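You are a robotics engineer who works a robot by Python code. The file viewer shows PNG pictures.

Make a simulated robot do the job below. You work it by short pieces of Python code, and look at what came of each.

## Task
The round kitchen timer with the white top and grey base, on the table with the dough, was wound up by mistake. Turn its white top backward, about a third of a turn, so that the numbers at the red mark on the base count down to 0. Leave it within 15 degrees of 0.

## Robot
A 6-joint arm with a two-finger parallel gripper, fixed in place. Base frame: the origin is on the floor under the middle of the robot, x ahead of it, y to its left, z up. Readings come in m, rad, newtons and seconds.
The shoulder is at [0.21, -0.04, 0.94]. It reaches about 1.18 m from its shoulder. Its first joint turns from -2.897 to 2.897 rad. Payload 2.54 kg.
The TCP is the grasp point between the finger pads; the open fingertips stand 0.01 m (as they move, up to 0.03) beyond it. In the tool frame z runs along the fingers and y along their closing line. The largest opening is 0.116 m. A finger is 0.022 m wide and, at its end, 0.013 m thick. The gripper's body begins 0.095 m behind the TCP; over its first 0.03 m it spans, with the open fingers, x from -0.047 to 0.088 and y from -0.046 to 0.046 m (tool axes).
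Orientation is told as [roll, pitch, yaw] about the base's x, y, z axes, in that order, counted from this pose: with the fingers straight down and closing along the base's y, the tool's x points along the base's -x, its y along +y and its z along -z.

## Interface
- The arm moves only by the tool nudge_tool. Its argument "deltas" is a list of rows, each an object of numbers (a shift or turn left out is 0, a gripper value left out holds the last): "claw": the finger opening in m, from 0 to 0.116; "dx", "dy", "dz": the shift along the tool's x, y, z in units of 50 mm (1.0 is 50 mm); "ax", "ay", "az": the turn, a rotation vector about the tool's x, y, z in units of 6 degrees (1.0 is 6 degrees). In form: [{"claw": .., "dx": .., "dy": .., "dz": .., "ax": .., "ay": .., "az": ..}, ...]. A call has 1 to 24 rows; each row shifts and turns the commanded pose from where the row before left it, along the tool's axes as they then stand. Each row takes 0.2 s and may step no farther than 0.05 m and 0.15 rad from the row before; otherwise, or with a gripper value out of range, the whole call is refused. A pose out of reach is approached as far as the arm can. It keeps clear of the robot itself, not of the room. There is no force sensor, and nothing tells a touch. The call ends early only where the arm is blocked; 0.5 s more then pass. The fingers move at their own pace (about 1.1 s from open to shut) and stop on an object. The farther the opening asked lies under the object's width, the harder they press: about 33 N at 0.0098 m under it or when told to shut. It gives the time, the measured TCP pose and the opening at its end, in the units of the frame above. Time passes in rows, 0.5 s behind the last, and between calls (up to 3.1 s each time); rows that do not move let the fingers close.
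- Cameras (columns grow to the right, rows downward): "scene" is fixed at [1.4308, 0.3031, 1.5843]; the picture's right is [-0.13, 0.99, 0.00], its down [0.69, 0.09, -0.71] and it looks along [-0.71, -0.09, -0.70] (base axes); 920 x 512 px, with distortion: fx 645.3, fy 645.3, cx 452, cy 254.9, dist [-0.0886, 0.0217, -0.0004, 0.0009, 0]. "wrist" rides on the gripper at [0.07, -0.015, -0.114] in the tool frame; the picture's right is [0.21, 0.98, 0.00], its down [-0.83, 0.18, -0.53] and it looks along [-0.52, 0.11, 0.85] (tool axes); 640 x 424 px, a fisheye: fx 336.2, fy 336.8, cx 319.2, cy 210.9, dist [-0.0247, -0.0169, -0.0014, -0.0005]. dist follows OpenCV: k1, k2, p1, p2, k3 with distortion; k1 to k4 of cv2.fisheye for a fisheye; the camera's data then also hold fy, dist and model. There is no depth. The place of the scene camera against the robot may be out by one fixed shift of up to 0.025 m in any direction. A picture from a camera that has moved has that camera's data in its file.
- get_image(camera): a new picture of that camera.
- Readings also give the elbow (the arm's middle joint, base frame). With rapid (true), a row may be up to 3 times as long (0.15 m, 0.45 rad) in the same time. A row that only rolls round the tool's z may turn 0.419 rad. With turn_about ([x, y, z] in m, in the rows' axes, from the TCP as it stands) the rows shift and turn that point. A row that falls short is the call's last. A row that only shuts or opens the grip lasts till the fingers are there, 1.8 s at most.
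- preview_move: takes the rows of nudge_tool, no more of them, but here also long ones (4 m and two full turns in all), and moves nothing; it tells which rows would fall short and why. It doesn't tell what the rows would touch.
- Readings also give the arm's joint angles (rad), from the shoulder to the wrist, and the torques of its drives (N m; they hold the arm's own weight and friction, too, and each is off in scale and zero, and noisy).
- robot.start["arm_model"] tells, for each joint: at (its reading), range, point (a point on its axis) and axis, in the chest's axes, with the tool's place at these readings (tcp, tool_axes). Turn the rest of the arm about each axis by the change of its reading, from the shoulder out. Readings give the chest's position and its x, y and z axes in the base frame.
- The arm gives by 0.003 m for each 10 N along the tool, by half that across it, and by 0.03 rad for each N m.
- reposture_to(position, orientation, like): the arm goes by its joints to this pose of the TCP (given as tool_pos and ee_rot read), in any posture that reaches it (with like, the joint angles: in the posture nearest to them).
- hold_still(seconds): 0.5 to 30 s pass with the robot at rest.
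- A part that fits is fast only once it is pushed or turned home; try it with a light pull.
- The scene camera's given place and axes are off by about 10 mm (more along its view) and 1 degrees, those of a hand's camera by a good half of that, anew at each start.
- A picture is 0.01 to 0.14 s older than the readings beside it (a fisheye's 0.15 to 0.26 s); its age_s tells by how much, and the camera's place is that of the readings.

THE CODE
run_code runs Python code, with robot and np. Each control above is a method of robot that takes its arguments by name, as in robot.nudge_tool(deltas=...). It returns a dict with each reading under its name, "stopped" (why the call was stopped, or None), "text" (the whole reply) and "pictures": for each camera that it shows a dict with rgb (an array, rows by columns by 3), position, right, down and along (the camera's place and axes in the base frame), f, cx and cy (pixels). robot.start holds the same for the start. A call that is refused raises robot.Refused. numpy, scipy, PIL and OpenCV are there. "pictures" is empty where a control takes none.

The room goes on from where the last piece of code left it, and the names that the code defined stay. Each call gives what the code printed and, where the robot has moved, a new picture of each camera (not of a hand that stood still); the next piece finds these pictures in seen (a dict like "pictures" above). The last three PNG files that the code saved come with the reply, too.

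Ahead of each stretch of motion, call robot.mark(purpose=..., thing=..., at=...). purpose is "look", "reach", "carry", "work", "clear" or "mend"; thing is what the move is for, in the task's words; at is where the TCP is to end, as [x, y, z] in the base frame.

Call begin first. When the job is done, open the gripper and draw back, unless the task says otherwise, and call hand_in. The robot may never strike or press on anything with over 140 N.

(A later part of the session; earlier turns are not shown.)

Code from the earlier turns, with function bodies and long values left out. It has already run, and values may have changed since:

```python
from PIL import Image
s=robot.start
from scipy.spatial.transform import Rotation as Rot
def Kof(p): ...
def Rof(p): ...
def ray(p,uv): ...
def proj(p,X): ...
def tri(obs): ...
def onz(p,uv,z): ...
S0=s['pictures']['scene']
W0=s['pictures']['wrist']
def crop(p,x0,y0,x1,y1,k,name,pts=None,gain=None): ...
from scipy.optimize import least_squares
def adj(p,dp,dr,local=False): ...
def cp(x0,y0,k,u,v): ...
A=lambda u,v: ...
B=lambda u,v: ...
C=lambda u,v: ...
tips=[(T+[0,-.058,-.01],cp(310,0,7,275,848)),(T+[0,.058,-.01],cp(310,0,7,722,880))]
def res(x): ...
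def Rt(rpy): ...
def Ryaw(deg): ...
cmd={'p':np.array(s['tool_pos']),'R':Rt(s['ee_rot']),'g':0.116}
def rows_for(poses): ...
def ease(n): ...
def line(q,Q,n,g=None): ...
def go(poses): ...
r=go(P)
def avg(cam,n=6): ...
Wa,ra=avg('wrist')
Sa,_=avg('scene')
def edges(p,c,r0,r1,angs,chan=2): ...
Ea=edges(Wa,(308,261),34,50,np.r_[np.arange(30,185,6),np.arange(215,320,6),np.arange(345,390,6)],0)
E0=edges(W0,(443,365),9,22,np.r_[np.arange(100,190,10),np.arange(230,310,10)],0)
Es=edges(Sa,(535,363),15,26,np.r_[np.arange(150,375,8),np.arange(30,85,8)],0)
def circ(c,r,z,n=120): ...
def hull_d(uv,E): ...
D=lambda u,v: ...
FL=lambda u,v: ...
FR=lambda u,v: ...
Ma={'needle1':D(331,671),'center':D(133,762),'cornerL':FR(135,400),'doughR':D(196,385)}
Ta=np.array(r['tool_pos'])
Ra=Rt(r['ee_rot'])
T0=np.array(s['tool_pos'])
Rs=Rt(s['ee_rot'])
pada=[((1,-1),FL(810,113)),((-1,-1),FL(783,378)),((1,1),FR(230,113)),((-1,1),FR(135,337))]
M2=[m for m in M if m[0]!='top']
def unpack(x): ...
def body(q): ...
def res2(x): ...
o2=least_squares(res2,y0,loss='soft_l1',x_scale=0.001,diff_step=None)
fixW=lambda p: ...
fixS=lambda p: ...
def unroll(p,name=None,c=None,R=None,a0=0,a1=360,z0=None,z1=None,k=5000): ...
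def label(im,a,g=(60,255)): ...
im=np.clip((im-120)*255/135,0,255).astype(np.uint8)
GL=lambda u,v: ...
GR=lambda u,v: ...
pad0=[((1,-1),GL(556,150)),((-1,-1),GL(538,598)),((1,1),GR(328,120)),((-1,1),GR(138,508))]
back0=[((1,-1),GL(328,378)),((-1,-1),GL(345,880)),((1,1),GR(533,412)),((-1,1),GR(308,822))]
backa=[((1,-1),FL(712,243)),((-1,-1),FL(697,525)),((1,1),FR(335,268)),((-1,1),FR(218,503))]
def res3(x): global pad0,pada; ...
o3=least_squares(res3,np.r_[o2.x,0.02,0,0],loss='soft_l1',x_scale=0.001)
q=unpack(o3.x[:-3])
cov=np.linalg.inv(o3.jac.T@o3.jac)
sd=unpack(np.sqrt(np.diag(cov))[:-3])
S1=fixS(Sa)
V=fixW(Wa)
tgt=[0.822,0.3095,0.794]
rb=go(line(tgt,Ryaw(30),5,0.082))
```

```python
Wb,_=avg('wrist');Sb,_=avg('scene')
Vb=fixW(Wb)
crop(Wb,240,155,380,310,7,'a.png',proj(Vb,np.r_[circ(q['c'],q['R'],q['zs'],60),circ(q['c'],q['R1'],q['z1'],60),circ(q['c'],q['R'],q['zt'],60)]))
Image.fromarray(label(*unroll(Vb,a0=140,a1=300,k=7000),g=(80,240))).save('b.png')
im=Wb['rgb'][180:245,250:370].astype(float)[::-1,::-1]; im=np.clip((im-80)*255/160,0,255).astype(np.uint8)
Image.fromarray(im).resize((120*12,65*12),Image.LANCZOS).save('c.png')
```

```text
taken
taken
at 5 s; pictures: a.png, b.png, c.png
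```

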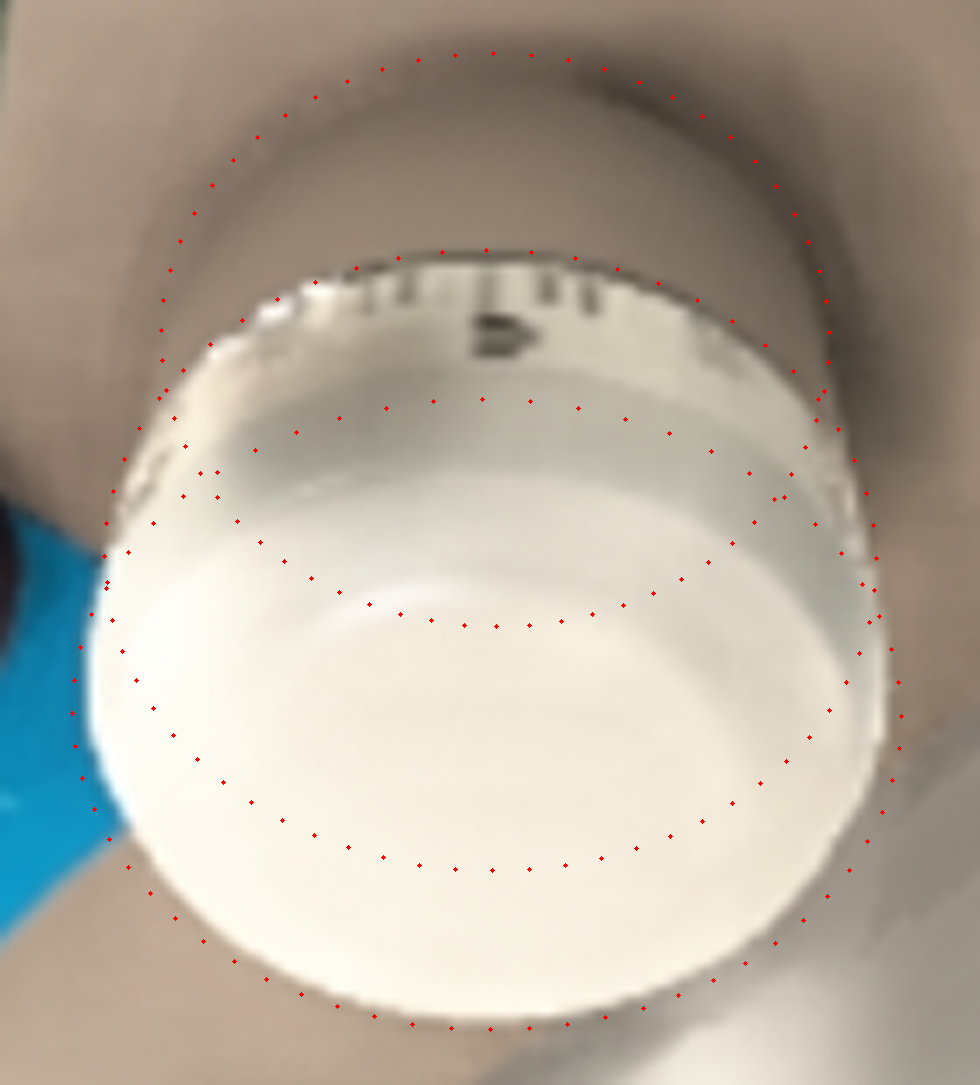

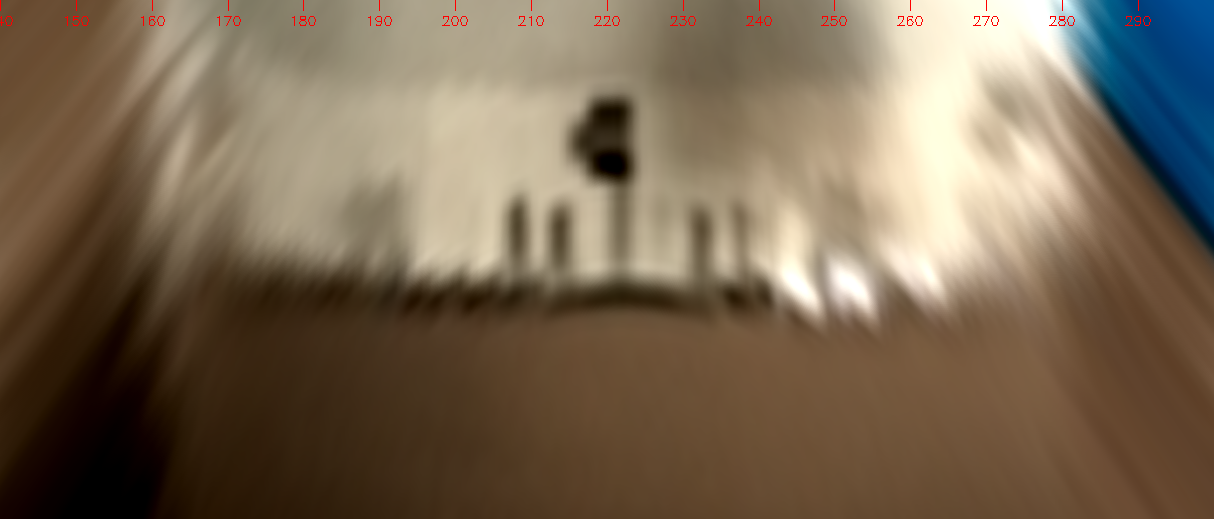

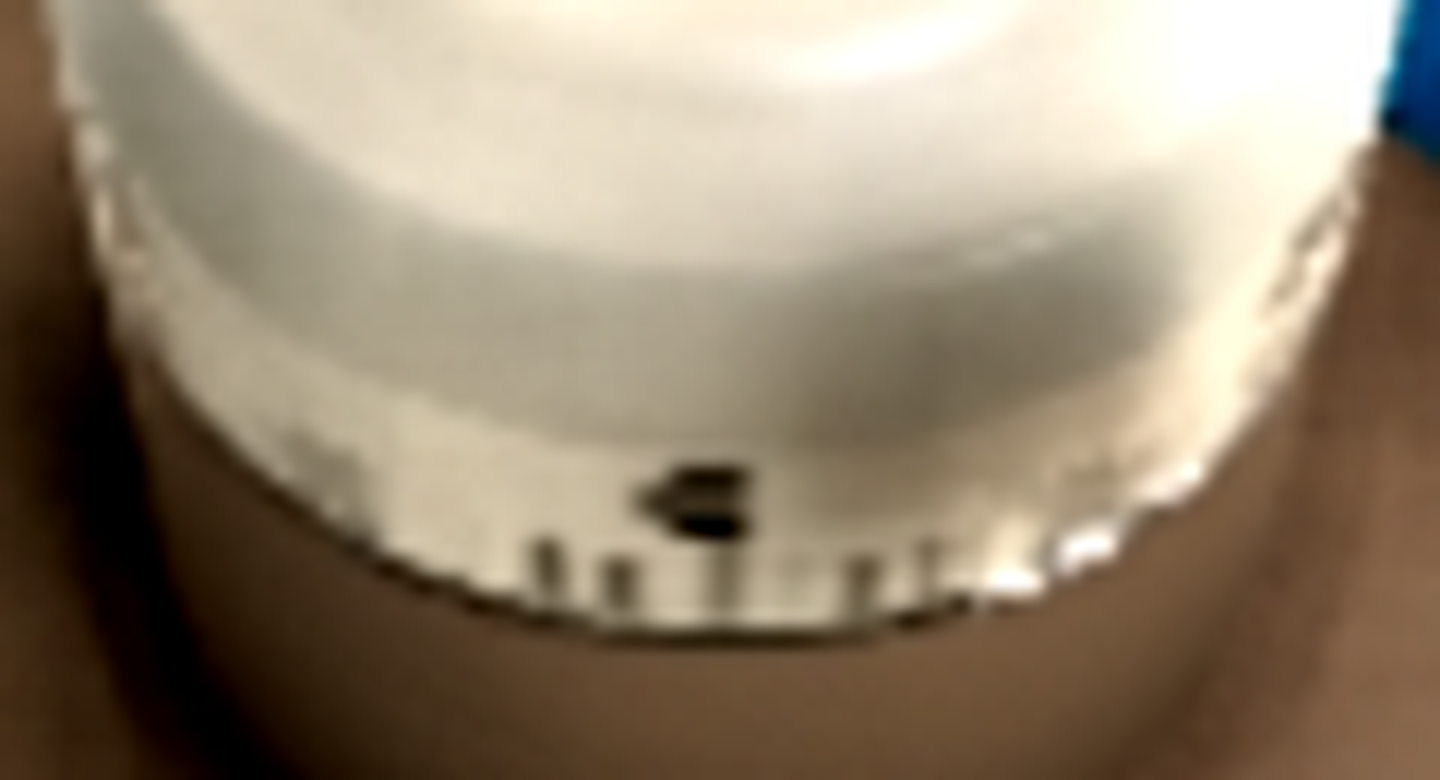

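```python
Eb=edges(Wb,(309,247),46,64,np.r_[np.arange(30,185,6),np.arange(250,315,6),np.arange(345,390,6)],0)
Tb=np.array(rb['tool_pos']);Rb=Rt(rb['ee_rot'])
def body(q): return np.r_[circ(q['c'],q['R'],q['zs']),circ(q['c'],q['R1'],q['z1']),circ(q['c'],q['R1']-0.007,q['z1']+0.003)]
Ea2=Ea[np.abs(hull_d(proj(fixW(Wa),body(q)),Ea))<2.5];Ea=Ea2
def res4(x):
    r=list(res3(x[:-12]));q=unpack(x[:-15])
    V=adj(adj(Wb,x[-12:-9],x[-9:-6]),q['wp'],q['wr'],True)
    r+=list(hull_d(proj(V,body(q)),Eb)/1.0)
    r+=list(x[-12:-9]/0.0008)+list(x[-9:-6]/0.003)+list(x[-6:]/0.001)
    r+=list((proj(V,q['P'][4])[0]-np.array([47,198]))/2)
    return np.array(r)
o4=least_squares(res4,np.r_[o3.x,np.zeros(12)],loss='soft_l1',x_scale=0.001);q=unpack(o4.x[:-15])
cov=np.linalg.inv(o4.jac.T@o4.jac);sd=unpack(np.sqrt(np.diag(cov))[:-15])
for k in q:
    if k!='P':print(k,np.round(q[k],4),np.round(sd[k],4))
print(o4.x[-15:]);print(res4(o4.x)[-60:].round(1))
Vb=fixW(adj(Wb,o4.x[-12:-9],o4.x[-9:-6]))
crop(Wb,240,155,380,310,7,'a.png',np.r_[Eb,proj(Vb,np.r_[circ(q['c'],q['R'],q['zs'],60),circ(q['c'],q['R1'],q['z1'],60),circ(q['c'],q['R'],q['zt'],60)])])
crop(Sb,470,270,590,405,8,'b.png',proj(fixS(Sb),np.r_[circ(q['c'],q['R'],q['zs'],30),circ(q['c'],q['R1'],q['z1'],30),circ(q['c'],q['R'],q['zt'],30),[Tb+Rb@[a,b,0.022] for a in(-.011,.011) for b in (-.042,.042)]]),gain=(0,200))
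print('timer in tool',Rb.T@(np.r_[q['c'],q['zs']]-Tb))
```

```text
sp [ 0.021  -0.0144 -0.0129] [0.0085 0.0074 0.0072]
sr [-0.0072 -0.0034 -0.0033] [0.0066 0.0083 0.0047]
wp [-0.0066  0.0033  0.0007] [0.0005 0.0014 0.0022]
wr [-0.0036  0.0086  0.0035] [0.0027 0.0031 0.0023]
zt 0.7214 0.003
c [0.8613 0.3334] [0.0013 0.0012]
R 0.0317 0.0004
zs 0.7571 0.0028
z1 0.7761 0.0027
R1 0.0305 0.0003
zta 0.0207 0.0027
hw 0.0109 0.0003
zt0 0.0097 0.0026
[ 0.0233  0.0028  0.0014 -0.0019 -0.0015  0.0036 -0.0008  0.0003 -0.0004
  0.      0.      0.      0.      0.      0.    ]
[ 2.  -1.4 -1.  -0.7 -0.4 -0.1 -0.1  0.1  0.4  0.5  0.1  0.1  0.2  0.7
  0.6  0.3  0.2 -0.2 -0.2 -0.7 -0.8 -1.2 -1.2 -0.6 -0.1  0.1  0.9 -0.6
 -0.3 -0.  -0.3 -0.2 -5.6  0.2 -0.1 -0.2  0.1 -0.3 -0.3  0.5  1.3  0.9
  0.3 -0.5 -0.9 -1.5 -2.4 -1.9  4.5 -0.3  0.1 -0.1  0.   0.   0.   0.
  0.   0.  -0.4 -0.1]
timer in tool [-0.0479  0.0001  0.0377]
at 5 s; pictures: a.png, b.png
```

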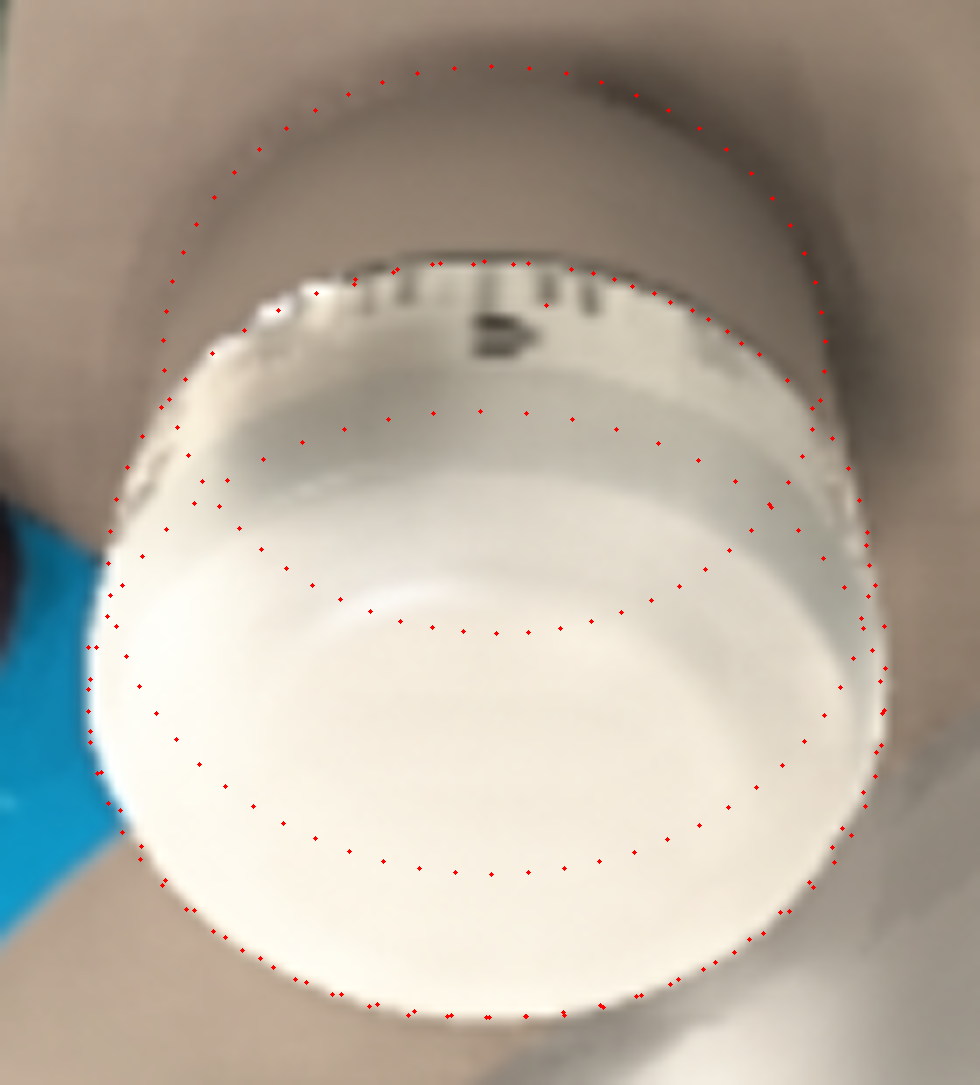

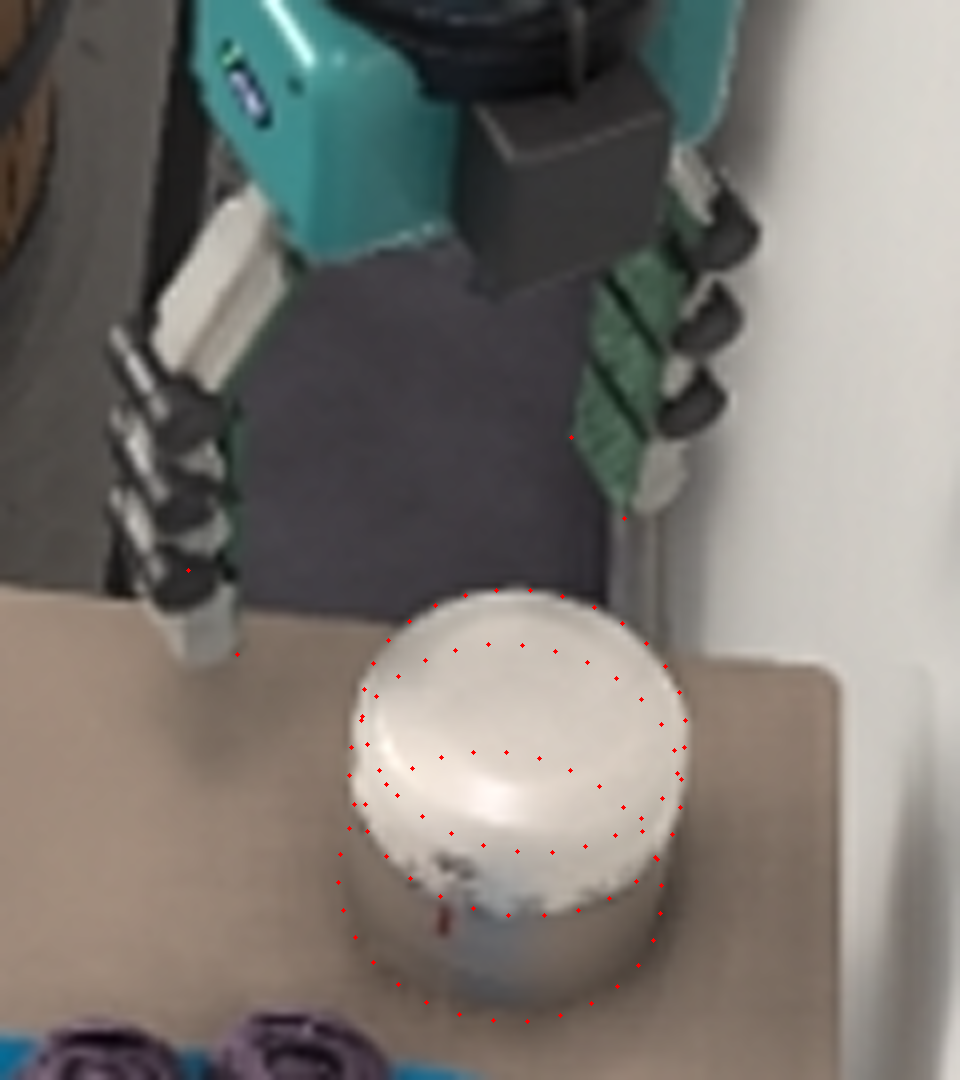

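```python
tgt=[0.864,0.334,0.7835]
robot.mark(purpose='reach',thing="the kitchen timer's white top",at=tgt)
rc=go(line(tgt,Ryaw(30),5,0.078))
Wc,_=avg('wrist');Sc,_=avg('scene')
Tc=np.array(rc['tool_pos']);Rc=Rt(rc['ee_rot'])
crop(Wc,190,80,460,280,5,'a.png',proj(fixW(Wc),np.r_[circ(q['c'],q['R'],q['zs'],60),circ(q['c'],q['R1'],q['z1'],60),[Tc+Rc@[a,b,0.0235] for a in(-.011,.011) for b in (-.040,.040)]]))
crop(Sc,480,280,600,410,8,'b.png',gain=(0,200))
```

```text
clock: 6.3
tool_pos: [0.8626, 0.3329, 0.7858]
ee_rot: [-0.004, -0.002, 0.521]
finger_gap: 0.0781
joint angles: [-0.52, 0.803, 0.0, 2.152, -0.003, 1.569, 0.0]
joint torques: [0.57, -35.83, -0.45, -13.38, 0.13, 0.32, -0.25]
elbow: [0.4885, 0.1181, 1.2491]
joints allow a turn about the tool's z of: [2.967, -2.967]
chest position: [0.2117, 0.0012, 0.9394]
chest axes: [[1.0, 0.0, -0.001], [0.0, 1.0, -0.0009], [0.001, 0.0009, 1.0]]
stopped None cmd [0.864  0.334  0.7835]
taken
taken
at 6 s; pictures: scene, wrist, a.png, b.png
```

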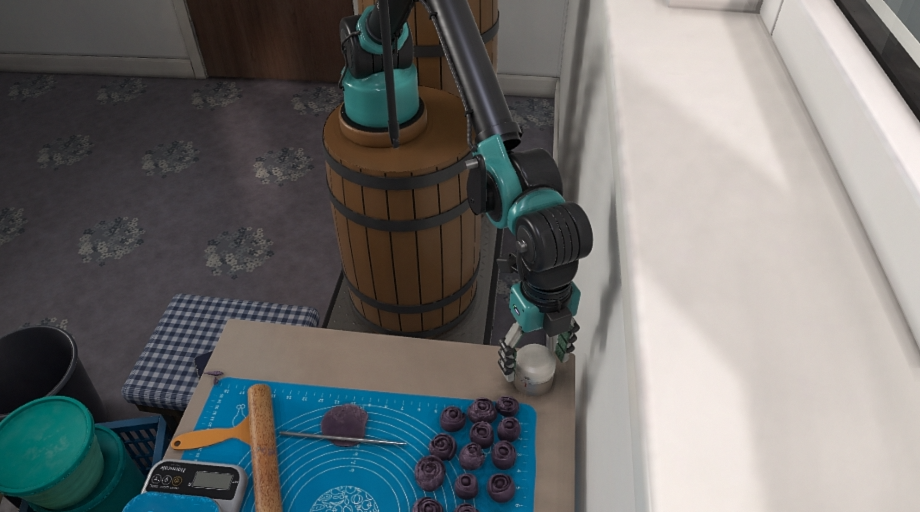

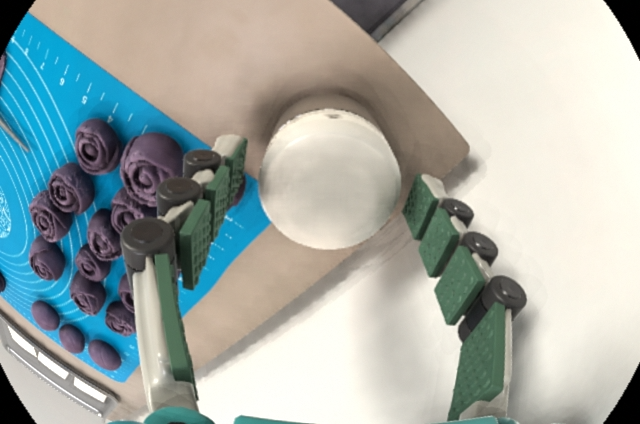

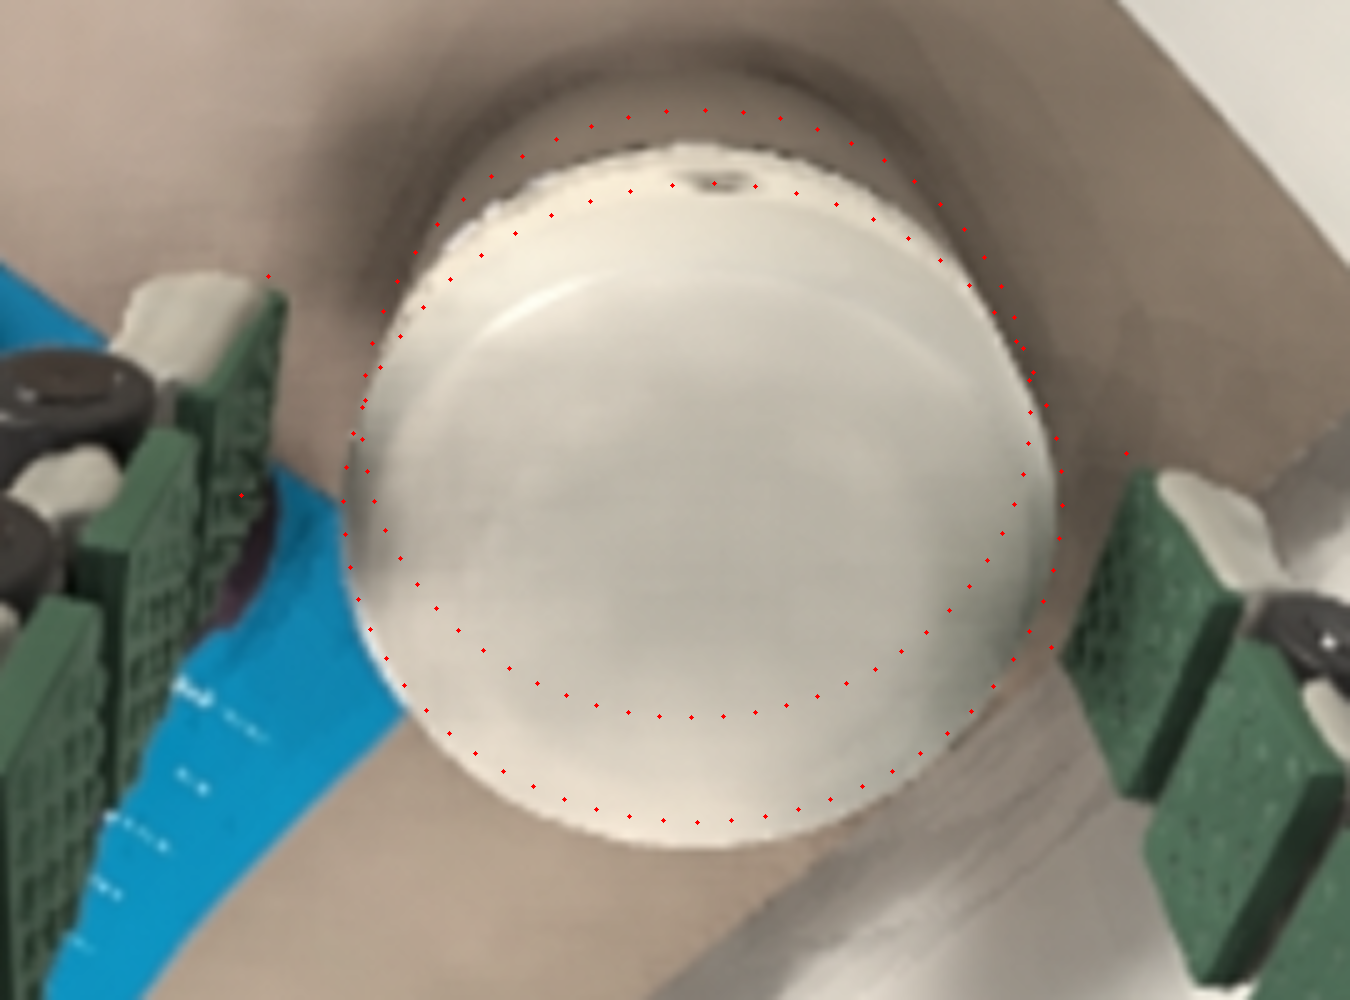

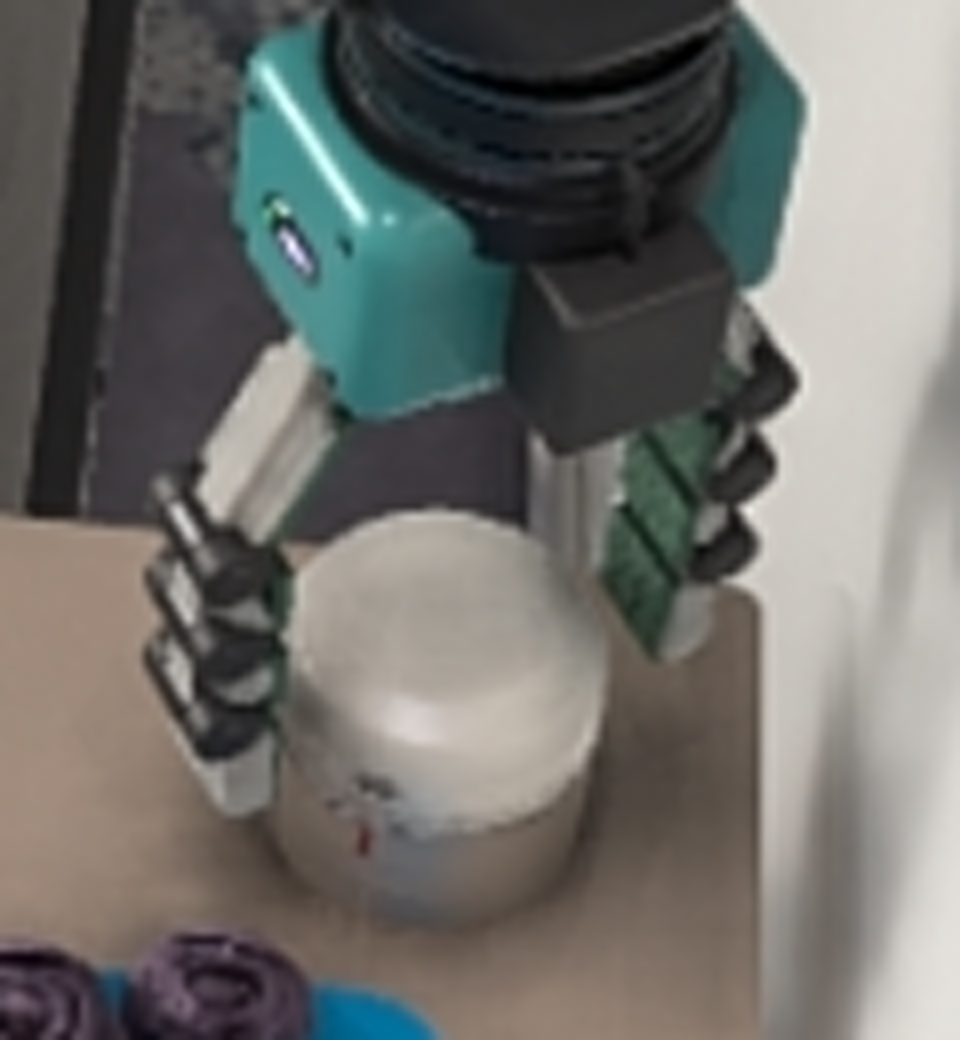

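```python
for p,rr in((W0,s),(Wa,r),(Wb,rb),(Wc,rc)):
    Rr=Rt(rr['ee_rot']);print(Rr.T@(p['position']-np.array(rr['tool_pos'])),Rr.T@p['along'],Rr.T@p['right'])
Ec=edges(Wc,(330,179),62,78,np.r_[np.arange(-40,40,6),np.arange(70,185,6),np.arange(205,315,6)],0)
crop(Wc,190,80,460,280,5,'a.png',Ec)
crop(Wc,200,125,270,215,10,'b.png',gain=(0,200))
crop(Wc,390,160,460,250,10,'c.png',gain=(0,200))
```

```text
[ 0.072  -0.0157 -0.1148] [-0.5218  0.1122  0.8456] [0.2151 0.9766 0.0032]
[ 0.0708 -0.014  -0.1141] [-0.5201  0.1123  0.8466] [0.2141 0.9768 0.0017]
[ 0.071  -0.0151 -0.1124] [-0.5232  0.1144  0.8444] [0.216  0.9764 0.0016]
[ 0.0693 -0.0136 -0.1134] [-0.5207  0.1159  0.8459] [ 0.2153  0.9765 -0.0013]
at 6 s; pictures: a.png, b.png, c.png
```

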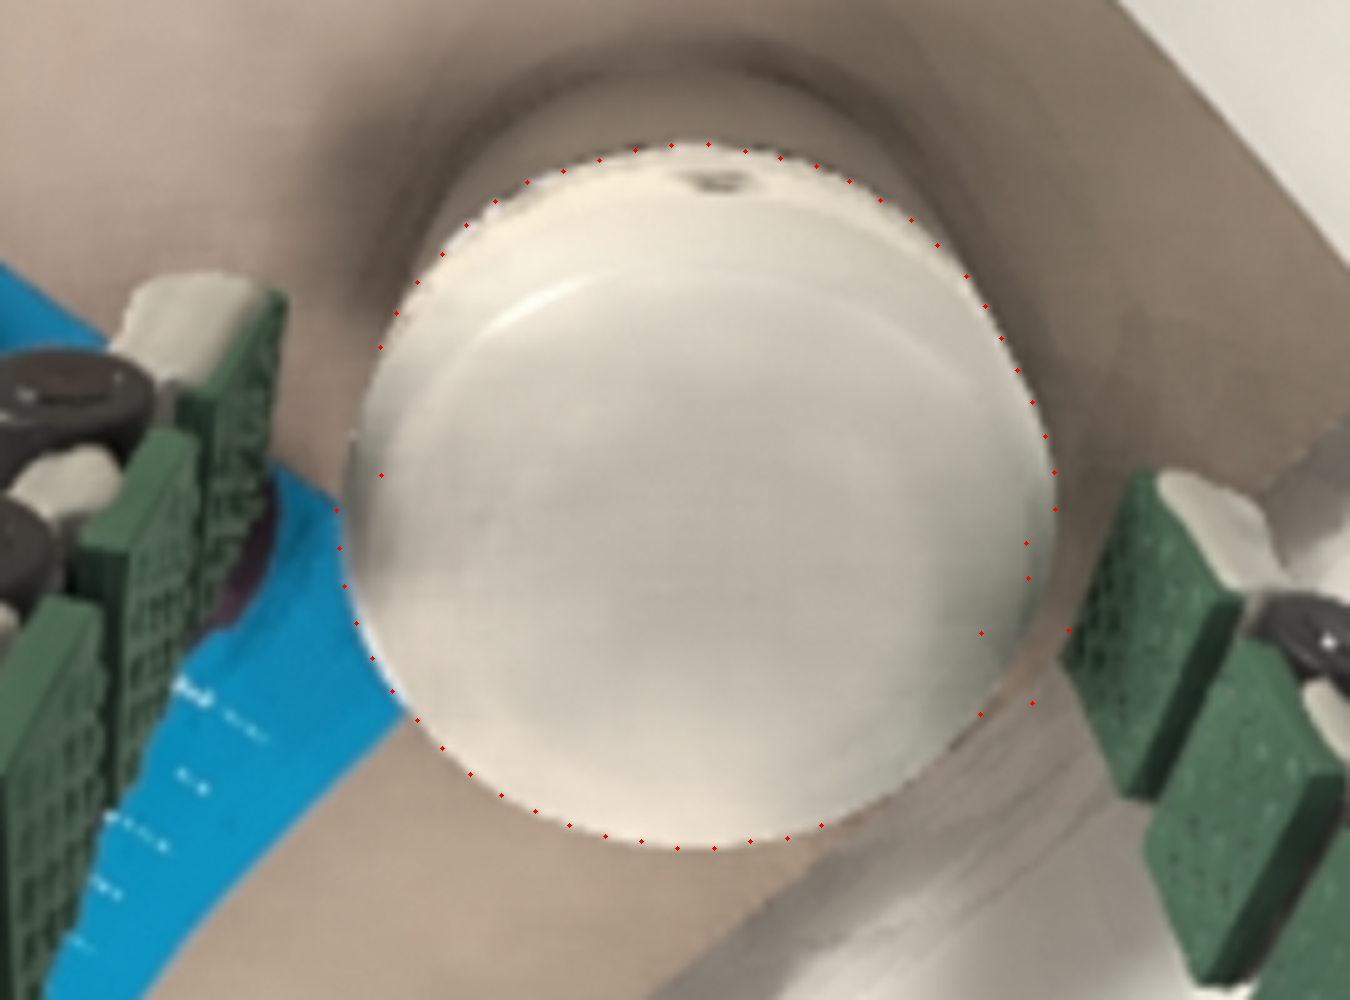

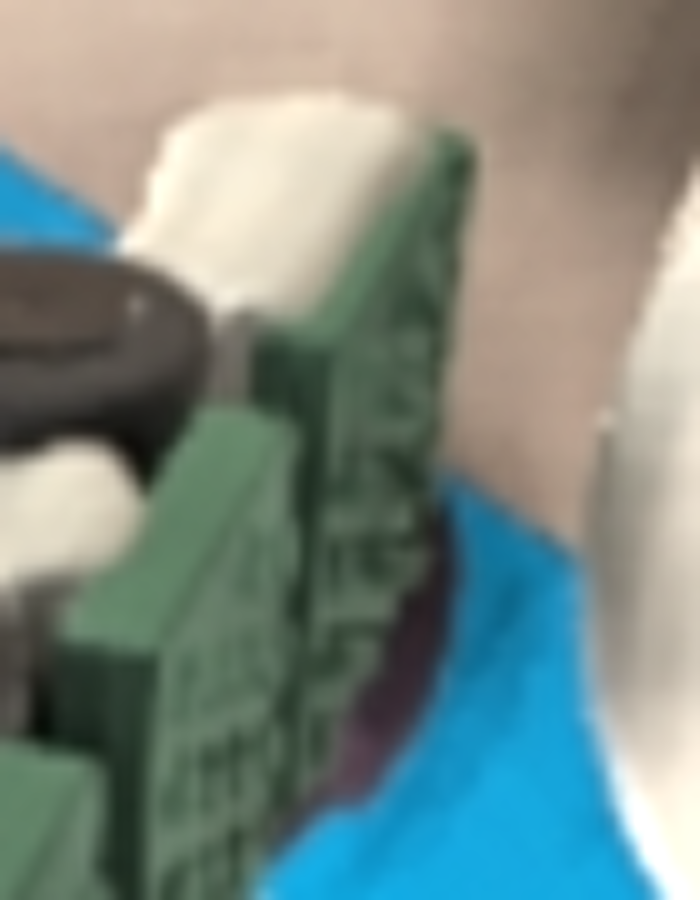

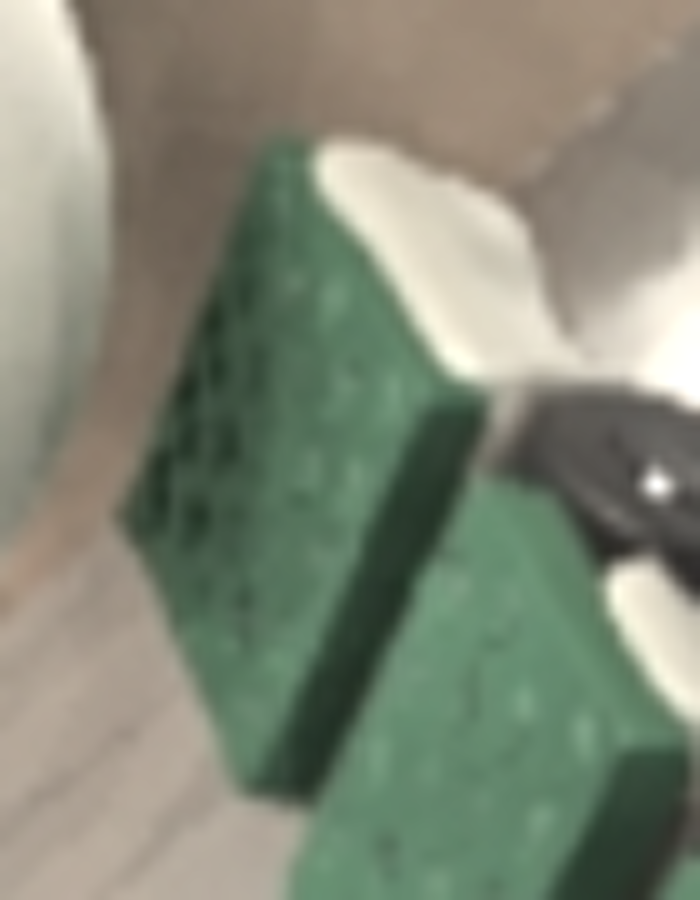

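```python
HL=lambda u,v:cp(200,125,10,u,v);HR=lambda u,v:cp(390,160,10,u,v)
padc=[((1,-1),HL(472,138)),((1,1),HR(268,135)),((-1,1),HR(115,515))]
backc=[((1,-1),HL(332,345)),((1,1),HR(445,392)),((-1,1),HR(245,795))]
views=[(W0,s),(Wa,r),(Wb,rb),(Wc,rc)]
cpos=np.mean([Rt(rr['ee_rot']).T@(p['position']-np.array(rr['tool_pos'])) for p,rr in views],0)
cR=Rot.from_matrix([Rt(rr['ee_rot']).T@Rof(p) for p,rr in views]).mean().as_matrix()
def meanpose(p,rr):
    R=Rot.from_matrix([Rt(rr['ee_rot']),Rof(p)@cR.T]).mean().as_matrix()
    return (np.array(rr['tool_pos'])+p['position']-R@cpos)/2,R
MP=[meanpose(*v) for v in views]
def camat(p,Tt,Rr,wp,wr):
    c=dict(p);c['position']=Tt+Rr@(cpos+wp);c['right'],c['down'],c['along']=(Rr@cR@Rot.from_rotvec(wr).as_matrix()).T;return c
good=lambda E,cam,qq,t: E[np.abs(hull_d(proj(cam,body(qq)),E)-0)<t]
Eb2=good(Eb,Vb,q,2.6)
keep=[i for i,(u,v) in enumerate(Ec) if not ((u>380 and 185<v<223) or (u<270 and 170<v<178))];Ec2=Ec[keep]
Mc={'cornerL':np.array([470,146.])}
names=dict(sp=3,sr=3,wp=3,wr=3,zt=1,c=2,R=1,zs=1,zb=1,z1=1,R1=1,ztip=3,hw=1,L=1,dg=1,tilt=1,dP=12,dR=12,P=27)
def up(x):
    o={};i=0
    for k,n in names.items(): o[k]=x[i] if n==1 else x[i:i+n];i+=n
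    for k in('dP','dR','P'):o[k]=o[k].reshape(-1,3)
    return o
def body2(z): return np.r_[circ(z['c'],z['R'],z['zs']),circ(z['c'],z['R'],z['zb']),circ(z['c'],z['R1'],z['z1'])]
def poses(z): return [(Tt+dp,Rot.from_rotvec(dr).as_matrix()@Rr) for (Tt,Rr),dp,dr in zip(MP,z['dP'],z['dR'])]
def res5(x):
    z=up(x);S=adj(S0,z['sp'],z['sr']);PS=poses(z);Cs=[camat(v[0],*ps,z['wp'],z['wr']) for v,ps in zip(views,PS)];r_=[]
    for (n,a,b,t),X in zip(M2,z['P']):
        r_+=list((proj(S,X)[0]-a)/1.0)+list((proj(Cs[0],X)[0]-b)/0.8)
        if n in Ma: r_+=list((proj(Cs[1],X)[0]-Ma[n])/1.5)
        if n=='needle1': r_+=list((proj(Cs[2],X)[0]-[47,198])/2)
        if t: r_.append((X[2]-z['zt'])/0.002)
    for X,a in tips: r_+=list((proj(S,X)[0]-a)/1.5)
    for i,h,zz,tp,bk in((0,.0579,z['ztip'][0],pad0,back0),(1,.04395,z['ztip'][1],pada,backa),(3,.03905,z['ztip'][2],padc,backc)):
        Tt,Rr=PS[i]
        for (sx,sy),a in tp: r_+=list((proj(Cs[i],Tt+Rr@[sx*z['hw'],sy*(h+z['dg']),zz])[0]-a)/1.0)
        for (sx,sy),a in bk: r_+=list((proj(Cs[i],Tt+Rr@[sx*z['hw'],sy*(h+z['dg']+z['tilt']),zz-z['L']])[0]-a)/1.0)
    Tt,Rr=PS[3]
    r_+=list((proj(S,Tt+Rr@[-z['hw'],.039+z['dg'],z['ztip'][2]])[0]-cp(480,280,8,655,662))/0.8)
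    r_+=list((proj(S,Tt+Rr@[z['hw'],.039+z['dg'],z['ztip'][2]])[0]-cp(480,280,8,602,580))/0.8)
    r_+=[(z['ztip'][0]-.01)/.002,(z['hw']-.011)/.0005,z['dg']/.001,z['tilt']/.002,(z['zb']-z['zs']-0.013)/0.002]
    Bd=body2(z)
    for p,E,sg in((Cs[1],Ea,1.2),(Cs[0],E0,1),(S,Es,1),(Cs[2],Eb2,1),(Cs[3],Ec2,1)): r_+=list(hull_d(proj(p,Bd),E)/sg)
    r_+=list(z['sp']/0.015)+list(z['sr']/0.012)+list(z['wp']/0.004)+list(z['wr']/0.007)+list(z['dP'].ravel()/0.0007)+list(z['dR'].ravel()/0.002)
    return np.array(r_)
x0=np.r_[q['sp'],q['sr'],cR@q['wp'],q['wr'],q['zt'],q['c'],q['R'],q['zs'],q['zs']+.013,q['z1']+.003,q['R1']-.002,.01,.0207,.0235,.011,.023,.001,0,np.zeros(24),q['P'].ravel()]
o5=least_squares(res5,x0,loss='soft_l1',x_scale=0.001);z=up(o5.x)
cov=np.linalg.inv(o5.jac.T@o5.jac);sd=up(np.sqrt(np.diag(cov)))
for k in z:
    if k not in('P',):print(k,np.round(z[k],4),np.round(sd[k],4) if k not in('dP','dR') else '')
print(o5.cost,len(o5.fun));print(o5.fun[40:110].round(1))
Tt,Rr=poses(z)[3];print('tcp',Tt,'timer split in tool',Rr.T@(np.r_[z['c'],z['zs']]-Tt),'tip',z['ztip'][2])
```

```text
sp [ 0.0217 -0.0124 -0.0128] [0.0068 0.0075 0.0067]
sr [-0.01   -0.004  -0.0033] [0.0066 0.0076 0.0046]
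wp [-0.0033 -0.0059 -0.0011] [0.0007 0.0005 0.0018]
wr [-0.0062  0.0055  0.0039] [0.0034 0.0035 0.002 ]
zt 0.7211 0.0025
c [0.8626 0.3332] [0.0008 0.0007]
R 0.0314 0.0003
zs 0.7568 0.0021
zb 0.7727 0.0021
z1 0.7786 0.0021
R1 0.0284 0.0006
ztip [0.0096 0.0222 0.0251] [0.0017 0.0018 0.0018]
hw 0.011 0.0001
L 0.0229 0.0005
dg 0.0015 0.0004
tilt 0.0012 0.0003
dP [[-0.      0.0001  0.0001]
 [ 0.0013  0.0009 -0.0004]
 [-0.0002 -0.0009  0.0028]
 [-0.0007 -0.     -0.0004]] 
dR [[ 0.0002 -0.0001  0.0008]
 [ 0.0002  0.0002 -0.0002]
 [ 0.0001 -0.0004 -0.0002]
 [-0.      0.0001 -0.0001]] 
28.588676542899933 337
[ 0.1  0.2  0.1 -0.1 -0.2 -0.   0.   0.3  0.4 -0.1  0.6  0.1 -0.1 -0.5
  0.8 -0.2  0.6  0.4 -1.1  0.7 -0.1 -0.3  0.7  0.5 -0.3  0.5 -0.4  0.7
 -0.2 -0.2 -0.1  0.3 -0.2 -0.8 -0.2 -0.2  0.1  0.2  0.1 -0.7 -0.7  0.2
 -0.3 -0.3  0.1  1.1 -0.3 -0.1  0.7  0.2  1.2  0.  -0.4 -0.6 -0.9 -0.6
  1.  -0.1 -0.3 -0.2 -0.6 -0.6 -0.2 -0.1  1.5  0.6  1.4  0.4  0.1  0.1]
tcp [0.8622 0.3337 0.7852] timer split in tool [ 0.     -0.0005  0.0284] tip 0.025081213775654133
at 6 s; pictures: none, as the robot has not moved
```

```python
tgt=cmd['p']+[0,0,0.0035]
robot.mark(purpose='reach',thing="the kitchen timer's white top",at=[float(v) for v in tgt])
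rd=go([(tgt,Ryaw(30),0.054),(tgt,Ryaw(30),0.054),(tgt,Ryaw(30),0.054),(tgt,Ryaw(30),0.054)])
Wd,_=avg('wrist',3);Sd,_=avg('scene',3)
crop(Wd,190,80,460,280,5,'a.png')
crop(Sd,480,280,600,410,8,'b.png',gain=(0,200))
```

```text
clock: 7.2
tool_pos: [0.8618, 0.3332, 0.7884]
ee_rot: [-0.004, 0.0, 0.521]
finger_gap: 0.0613
joint angles: [-0.52, 0.799, 0.0, 2.147, -0.003, 1.569, -0.002]
joint torques: [0.59, -34.96, -0.65, -13.31, 0.27, 0.4, -0.34]
elbow: [0.4871, 0.118, 1.2507]
joints allow a turn about the tool's z of: [2.967, -2.967]
chest position: [0.2117, 0.0012, 0.9394]
chest axes: [[1.0, 0.0, -0.001], [0.0, 1.0, -0.0009], [0.001, 0.0009, 1.0]]
stopped None cmd [0.864 0.334 0.787]
taken
taken
at 7 s; pictures: scene, wrist, a.png, b.png
```

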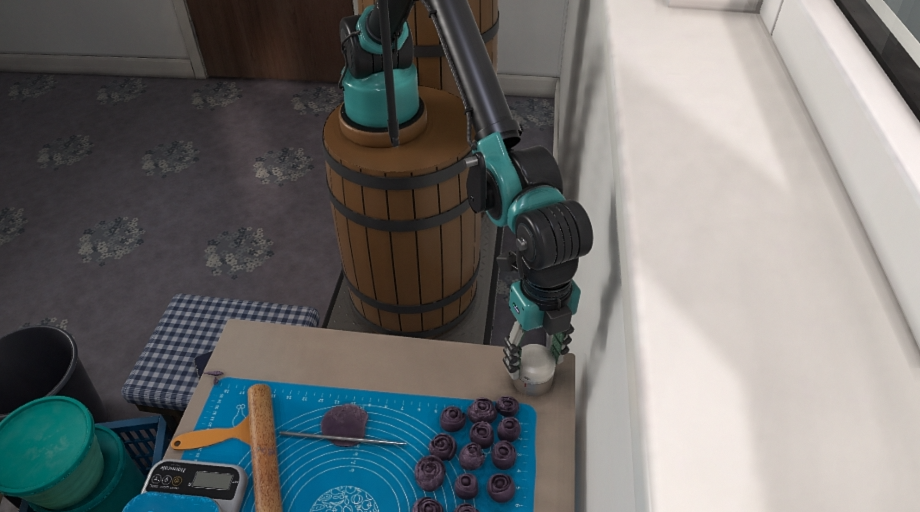

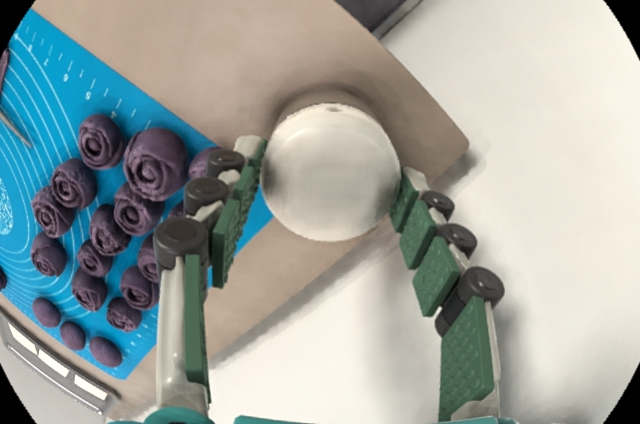

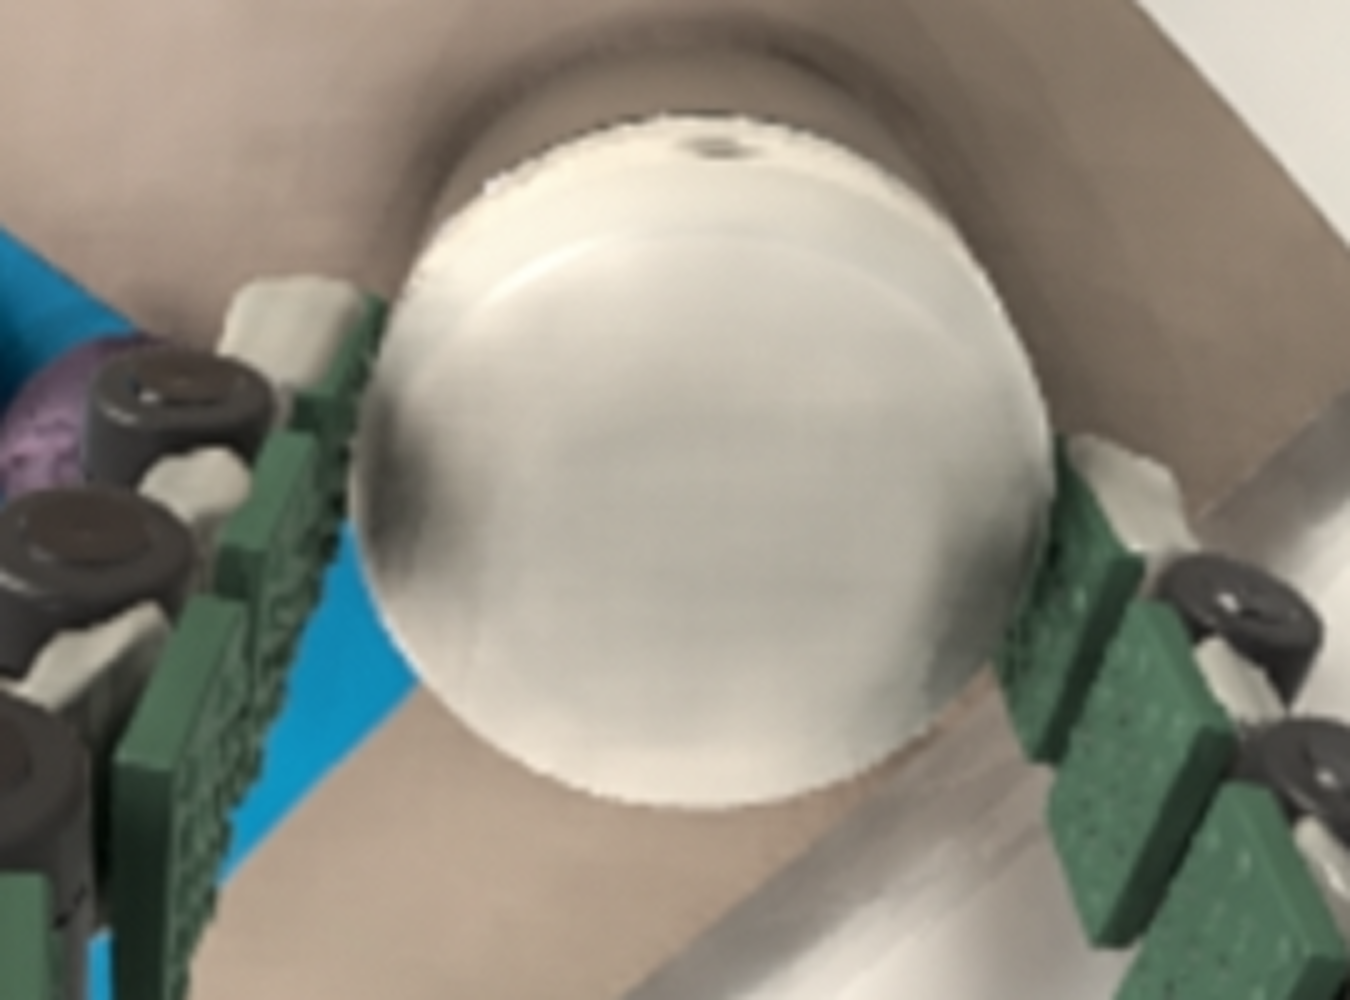

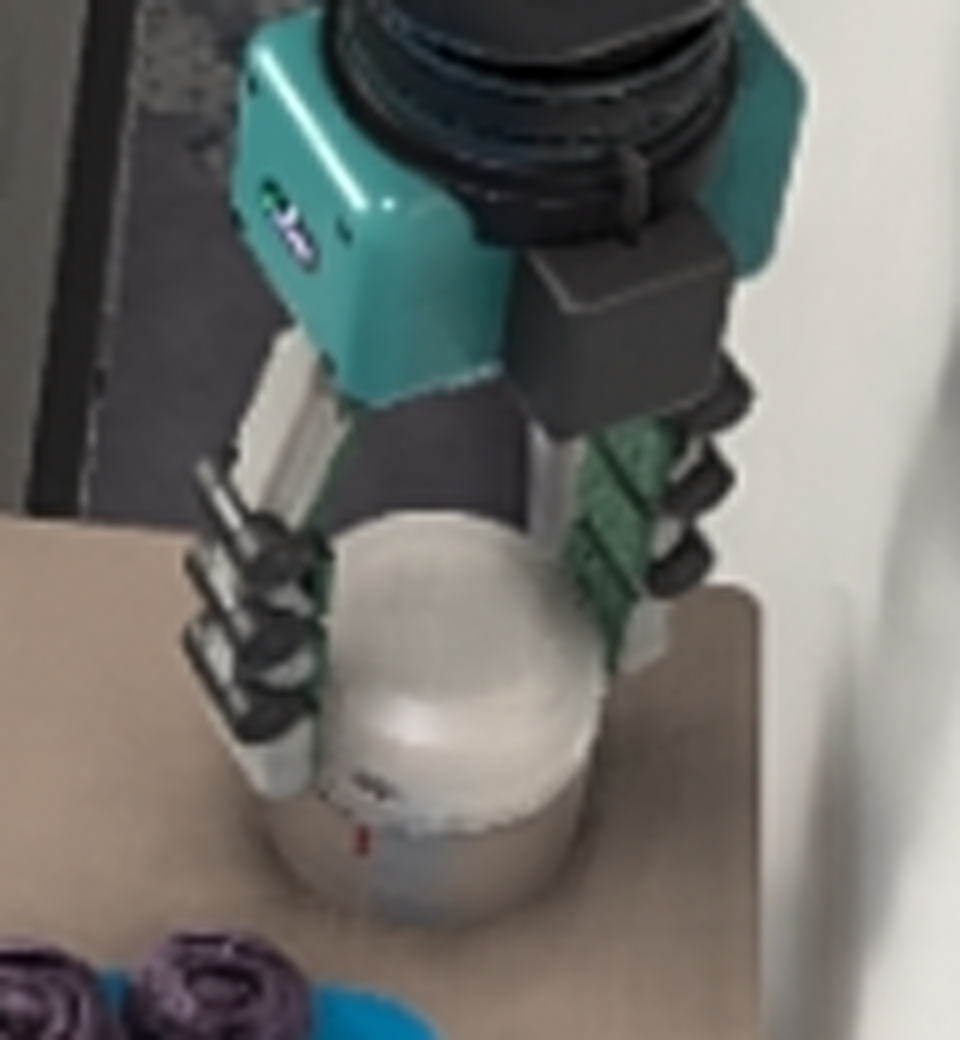

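```python
tgt=cmd['p']+[0,0,-0.001]
robot.mark(purpose='work',thing="the kitchen timer's white top",at=[float(v) for v in tgt])
re=go(line(tgt,Ryaw(46),4,0.054))
We,_=avg('wrist',3);Se,_=avg('scene',3)
Sf=lambda p:adj(p,z['sp'],z['sr'])
U=lambda p,a0,a1,g,k=5000:label(*unroll(p,c=z['c'],R=z['R'],a0=a0,a1=a1,z0=z['zs']-.016,z1=z['zs']+.02,k=k),g=g)
Image.fromarray(np.vstack([U(Sf(Sd),280,440,(30,180)),U(Sf(Se),280,440,(30,180))])).save('a.png')
crop(Se,480,280,600,410,8,'b.png',gain=(0,200))
```

```text
clock: 8.3
tool_pos: [0.8621, 0.3334, 0.7884]
ee_rot: [-0.004, -0.001, 0.798]
finger_gap: 0.0613
joint angles: [-0.52, 0.799, 0.0, 2.147, -0.003, 1.569, -0.279]
joint torques: [0.91, -35.18, -0.69, -12.31, 0.1, 0.32, -0.25]
elbow: [0.4867, 0.119, 1.2531]
joints allow a turn about the tool's z of: [3.142, -2.618]
chest position: [0.2117, 0.0012, 0.9394]
chest axes: [[1.0, 0.0, -0.0009], [0.0, 1.0, -0.0008], [0.0009, 0.0008, 1.0]]
stopped None cmd [0.864 0.334 0.786]
taken
taken
at 8 s; pictures: scene, wrist, a.png, b.png
```

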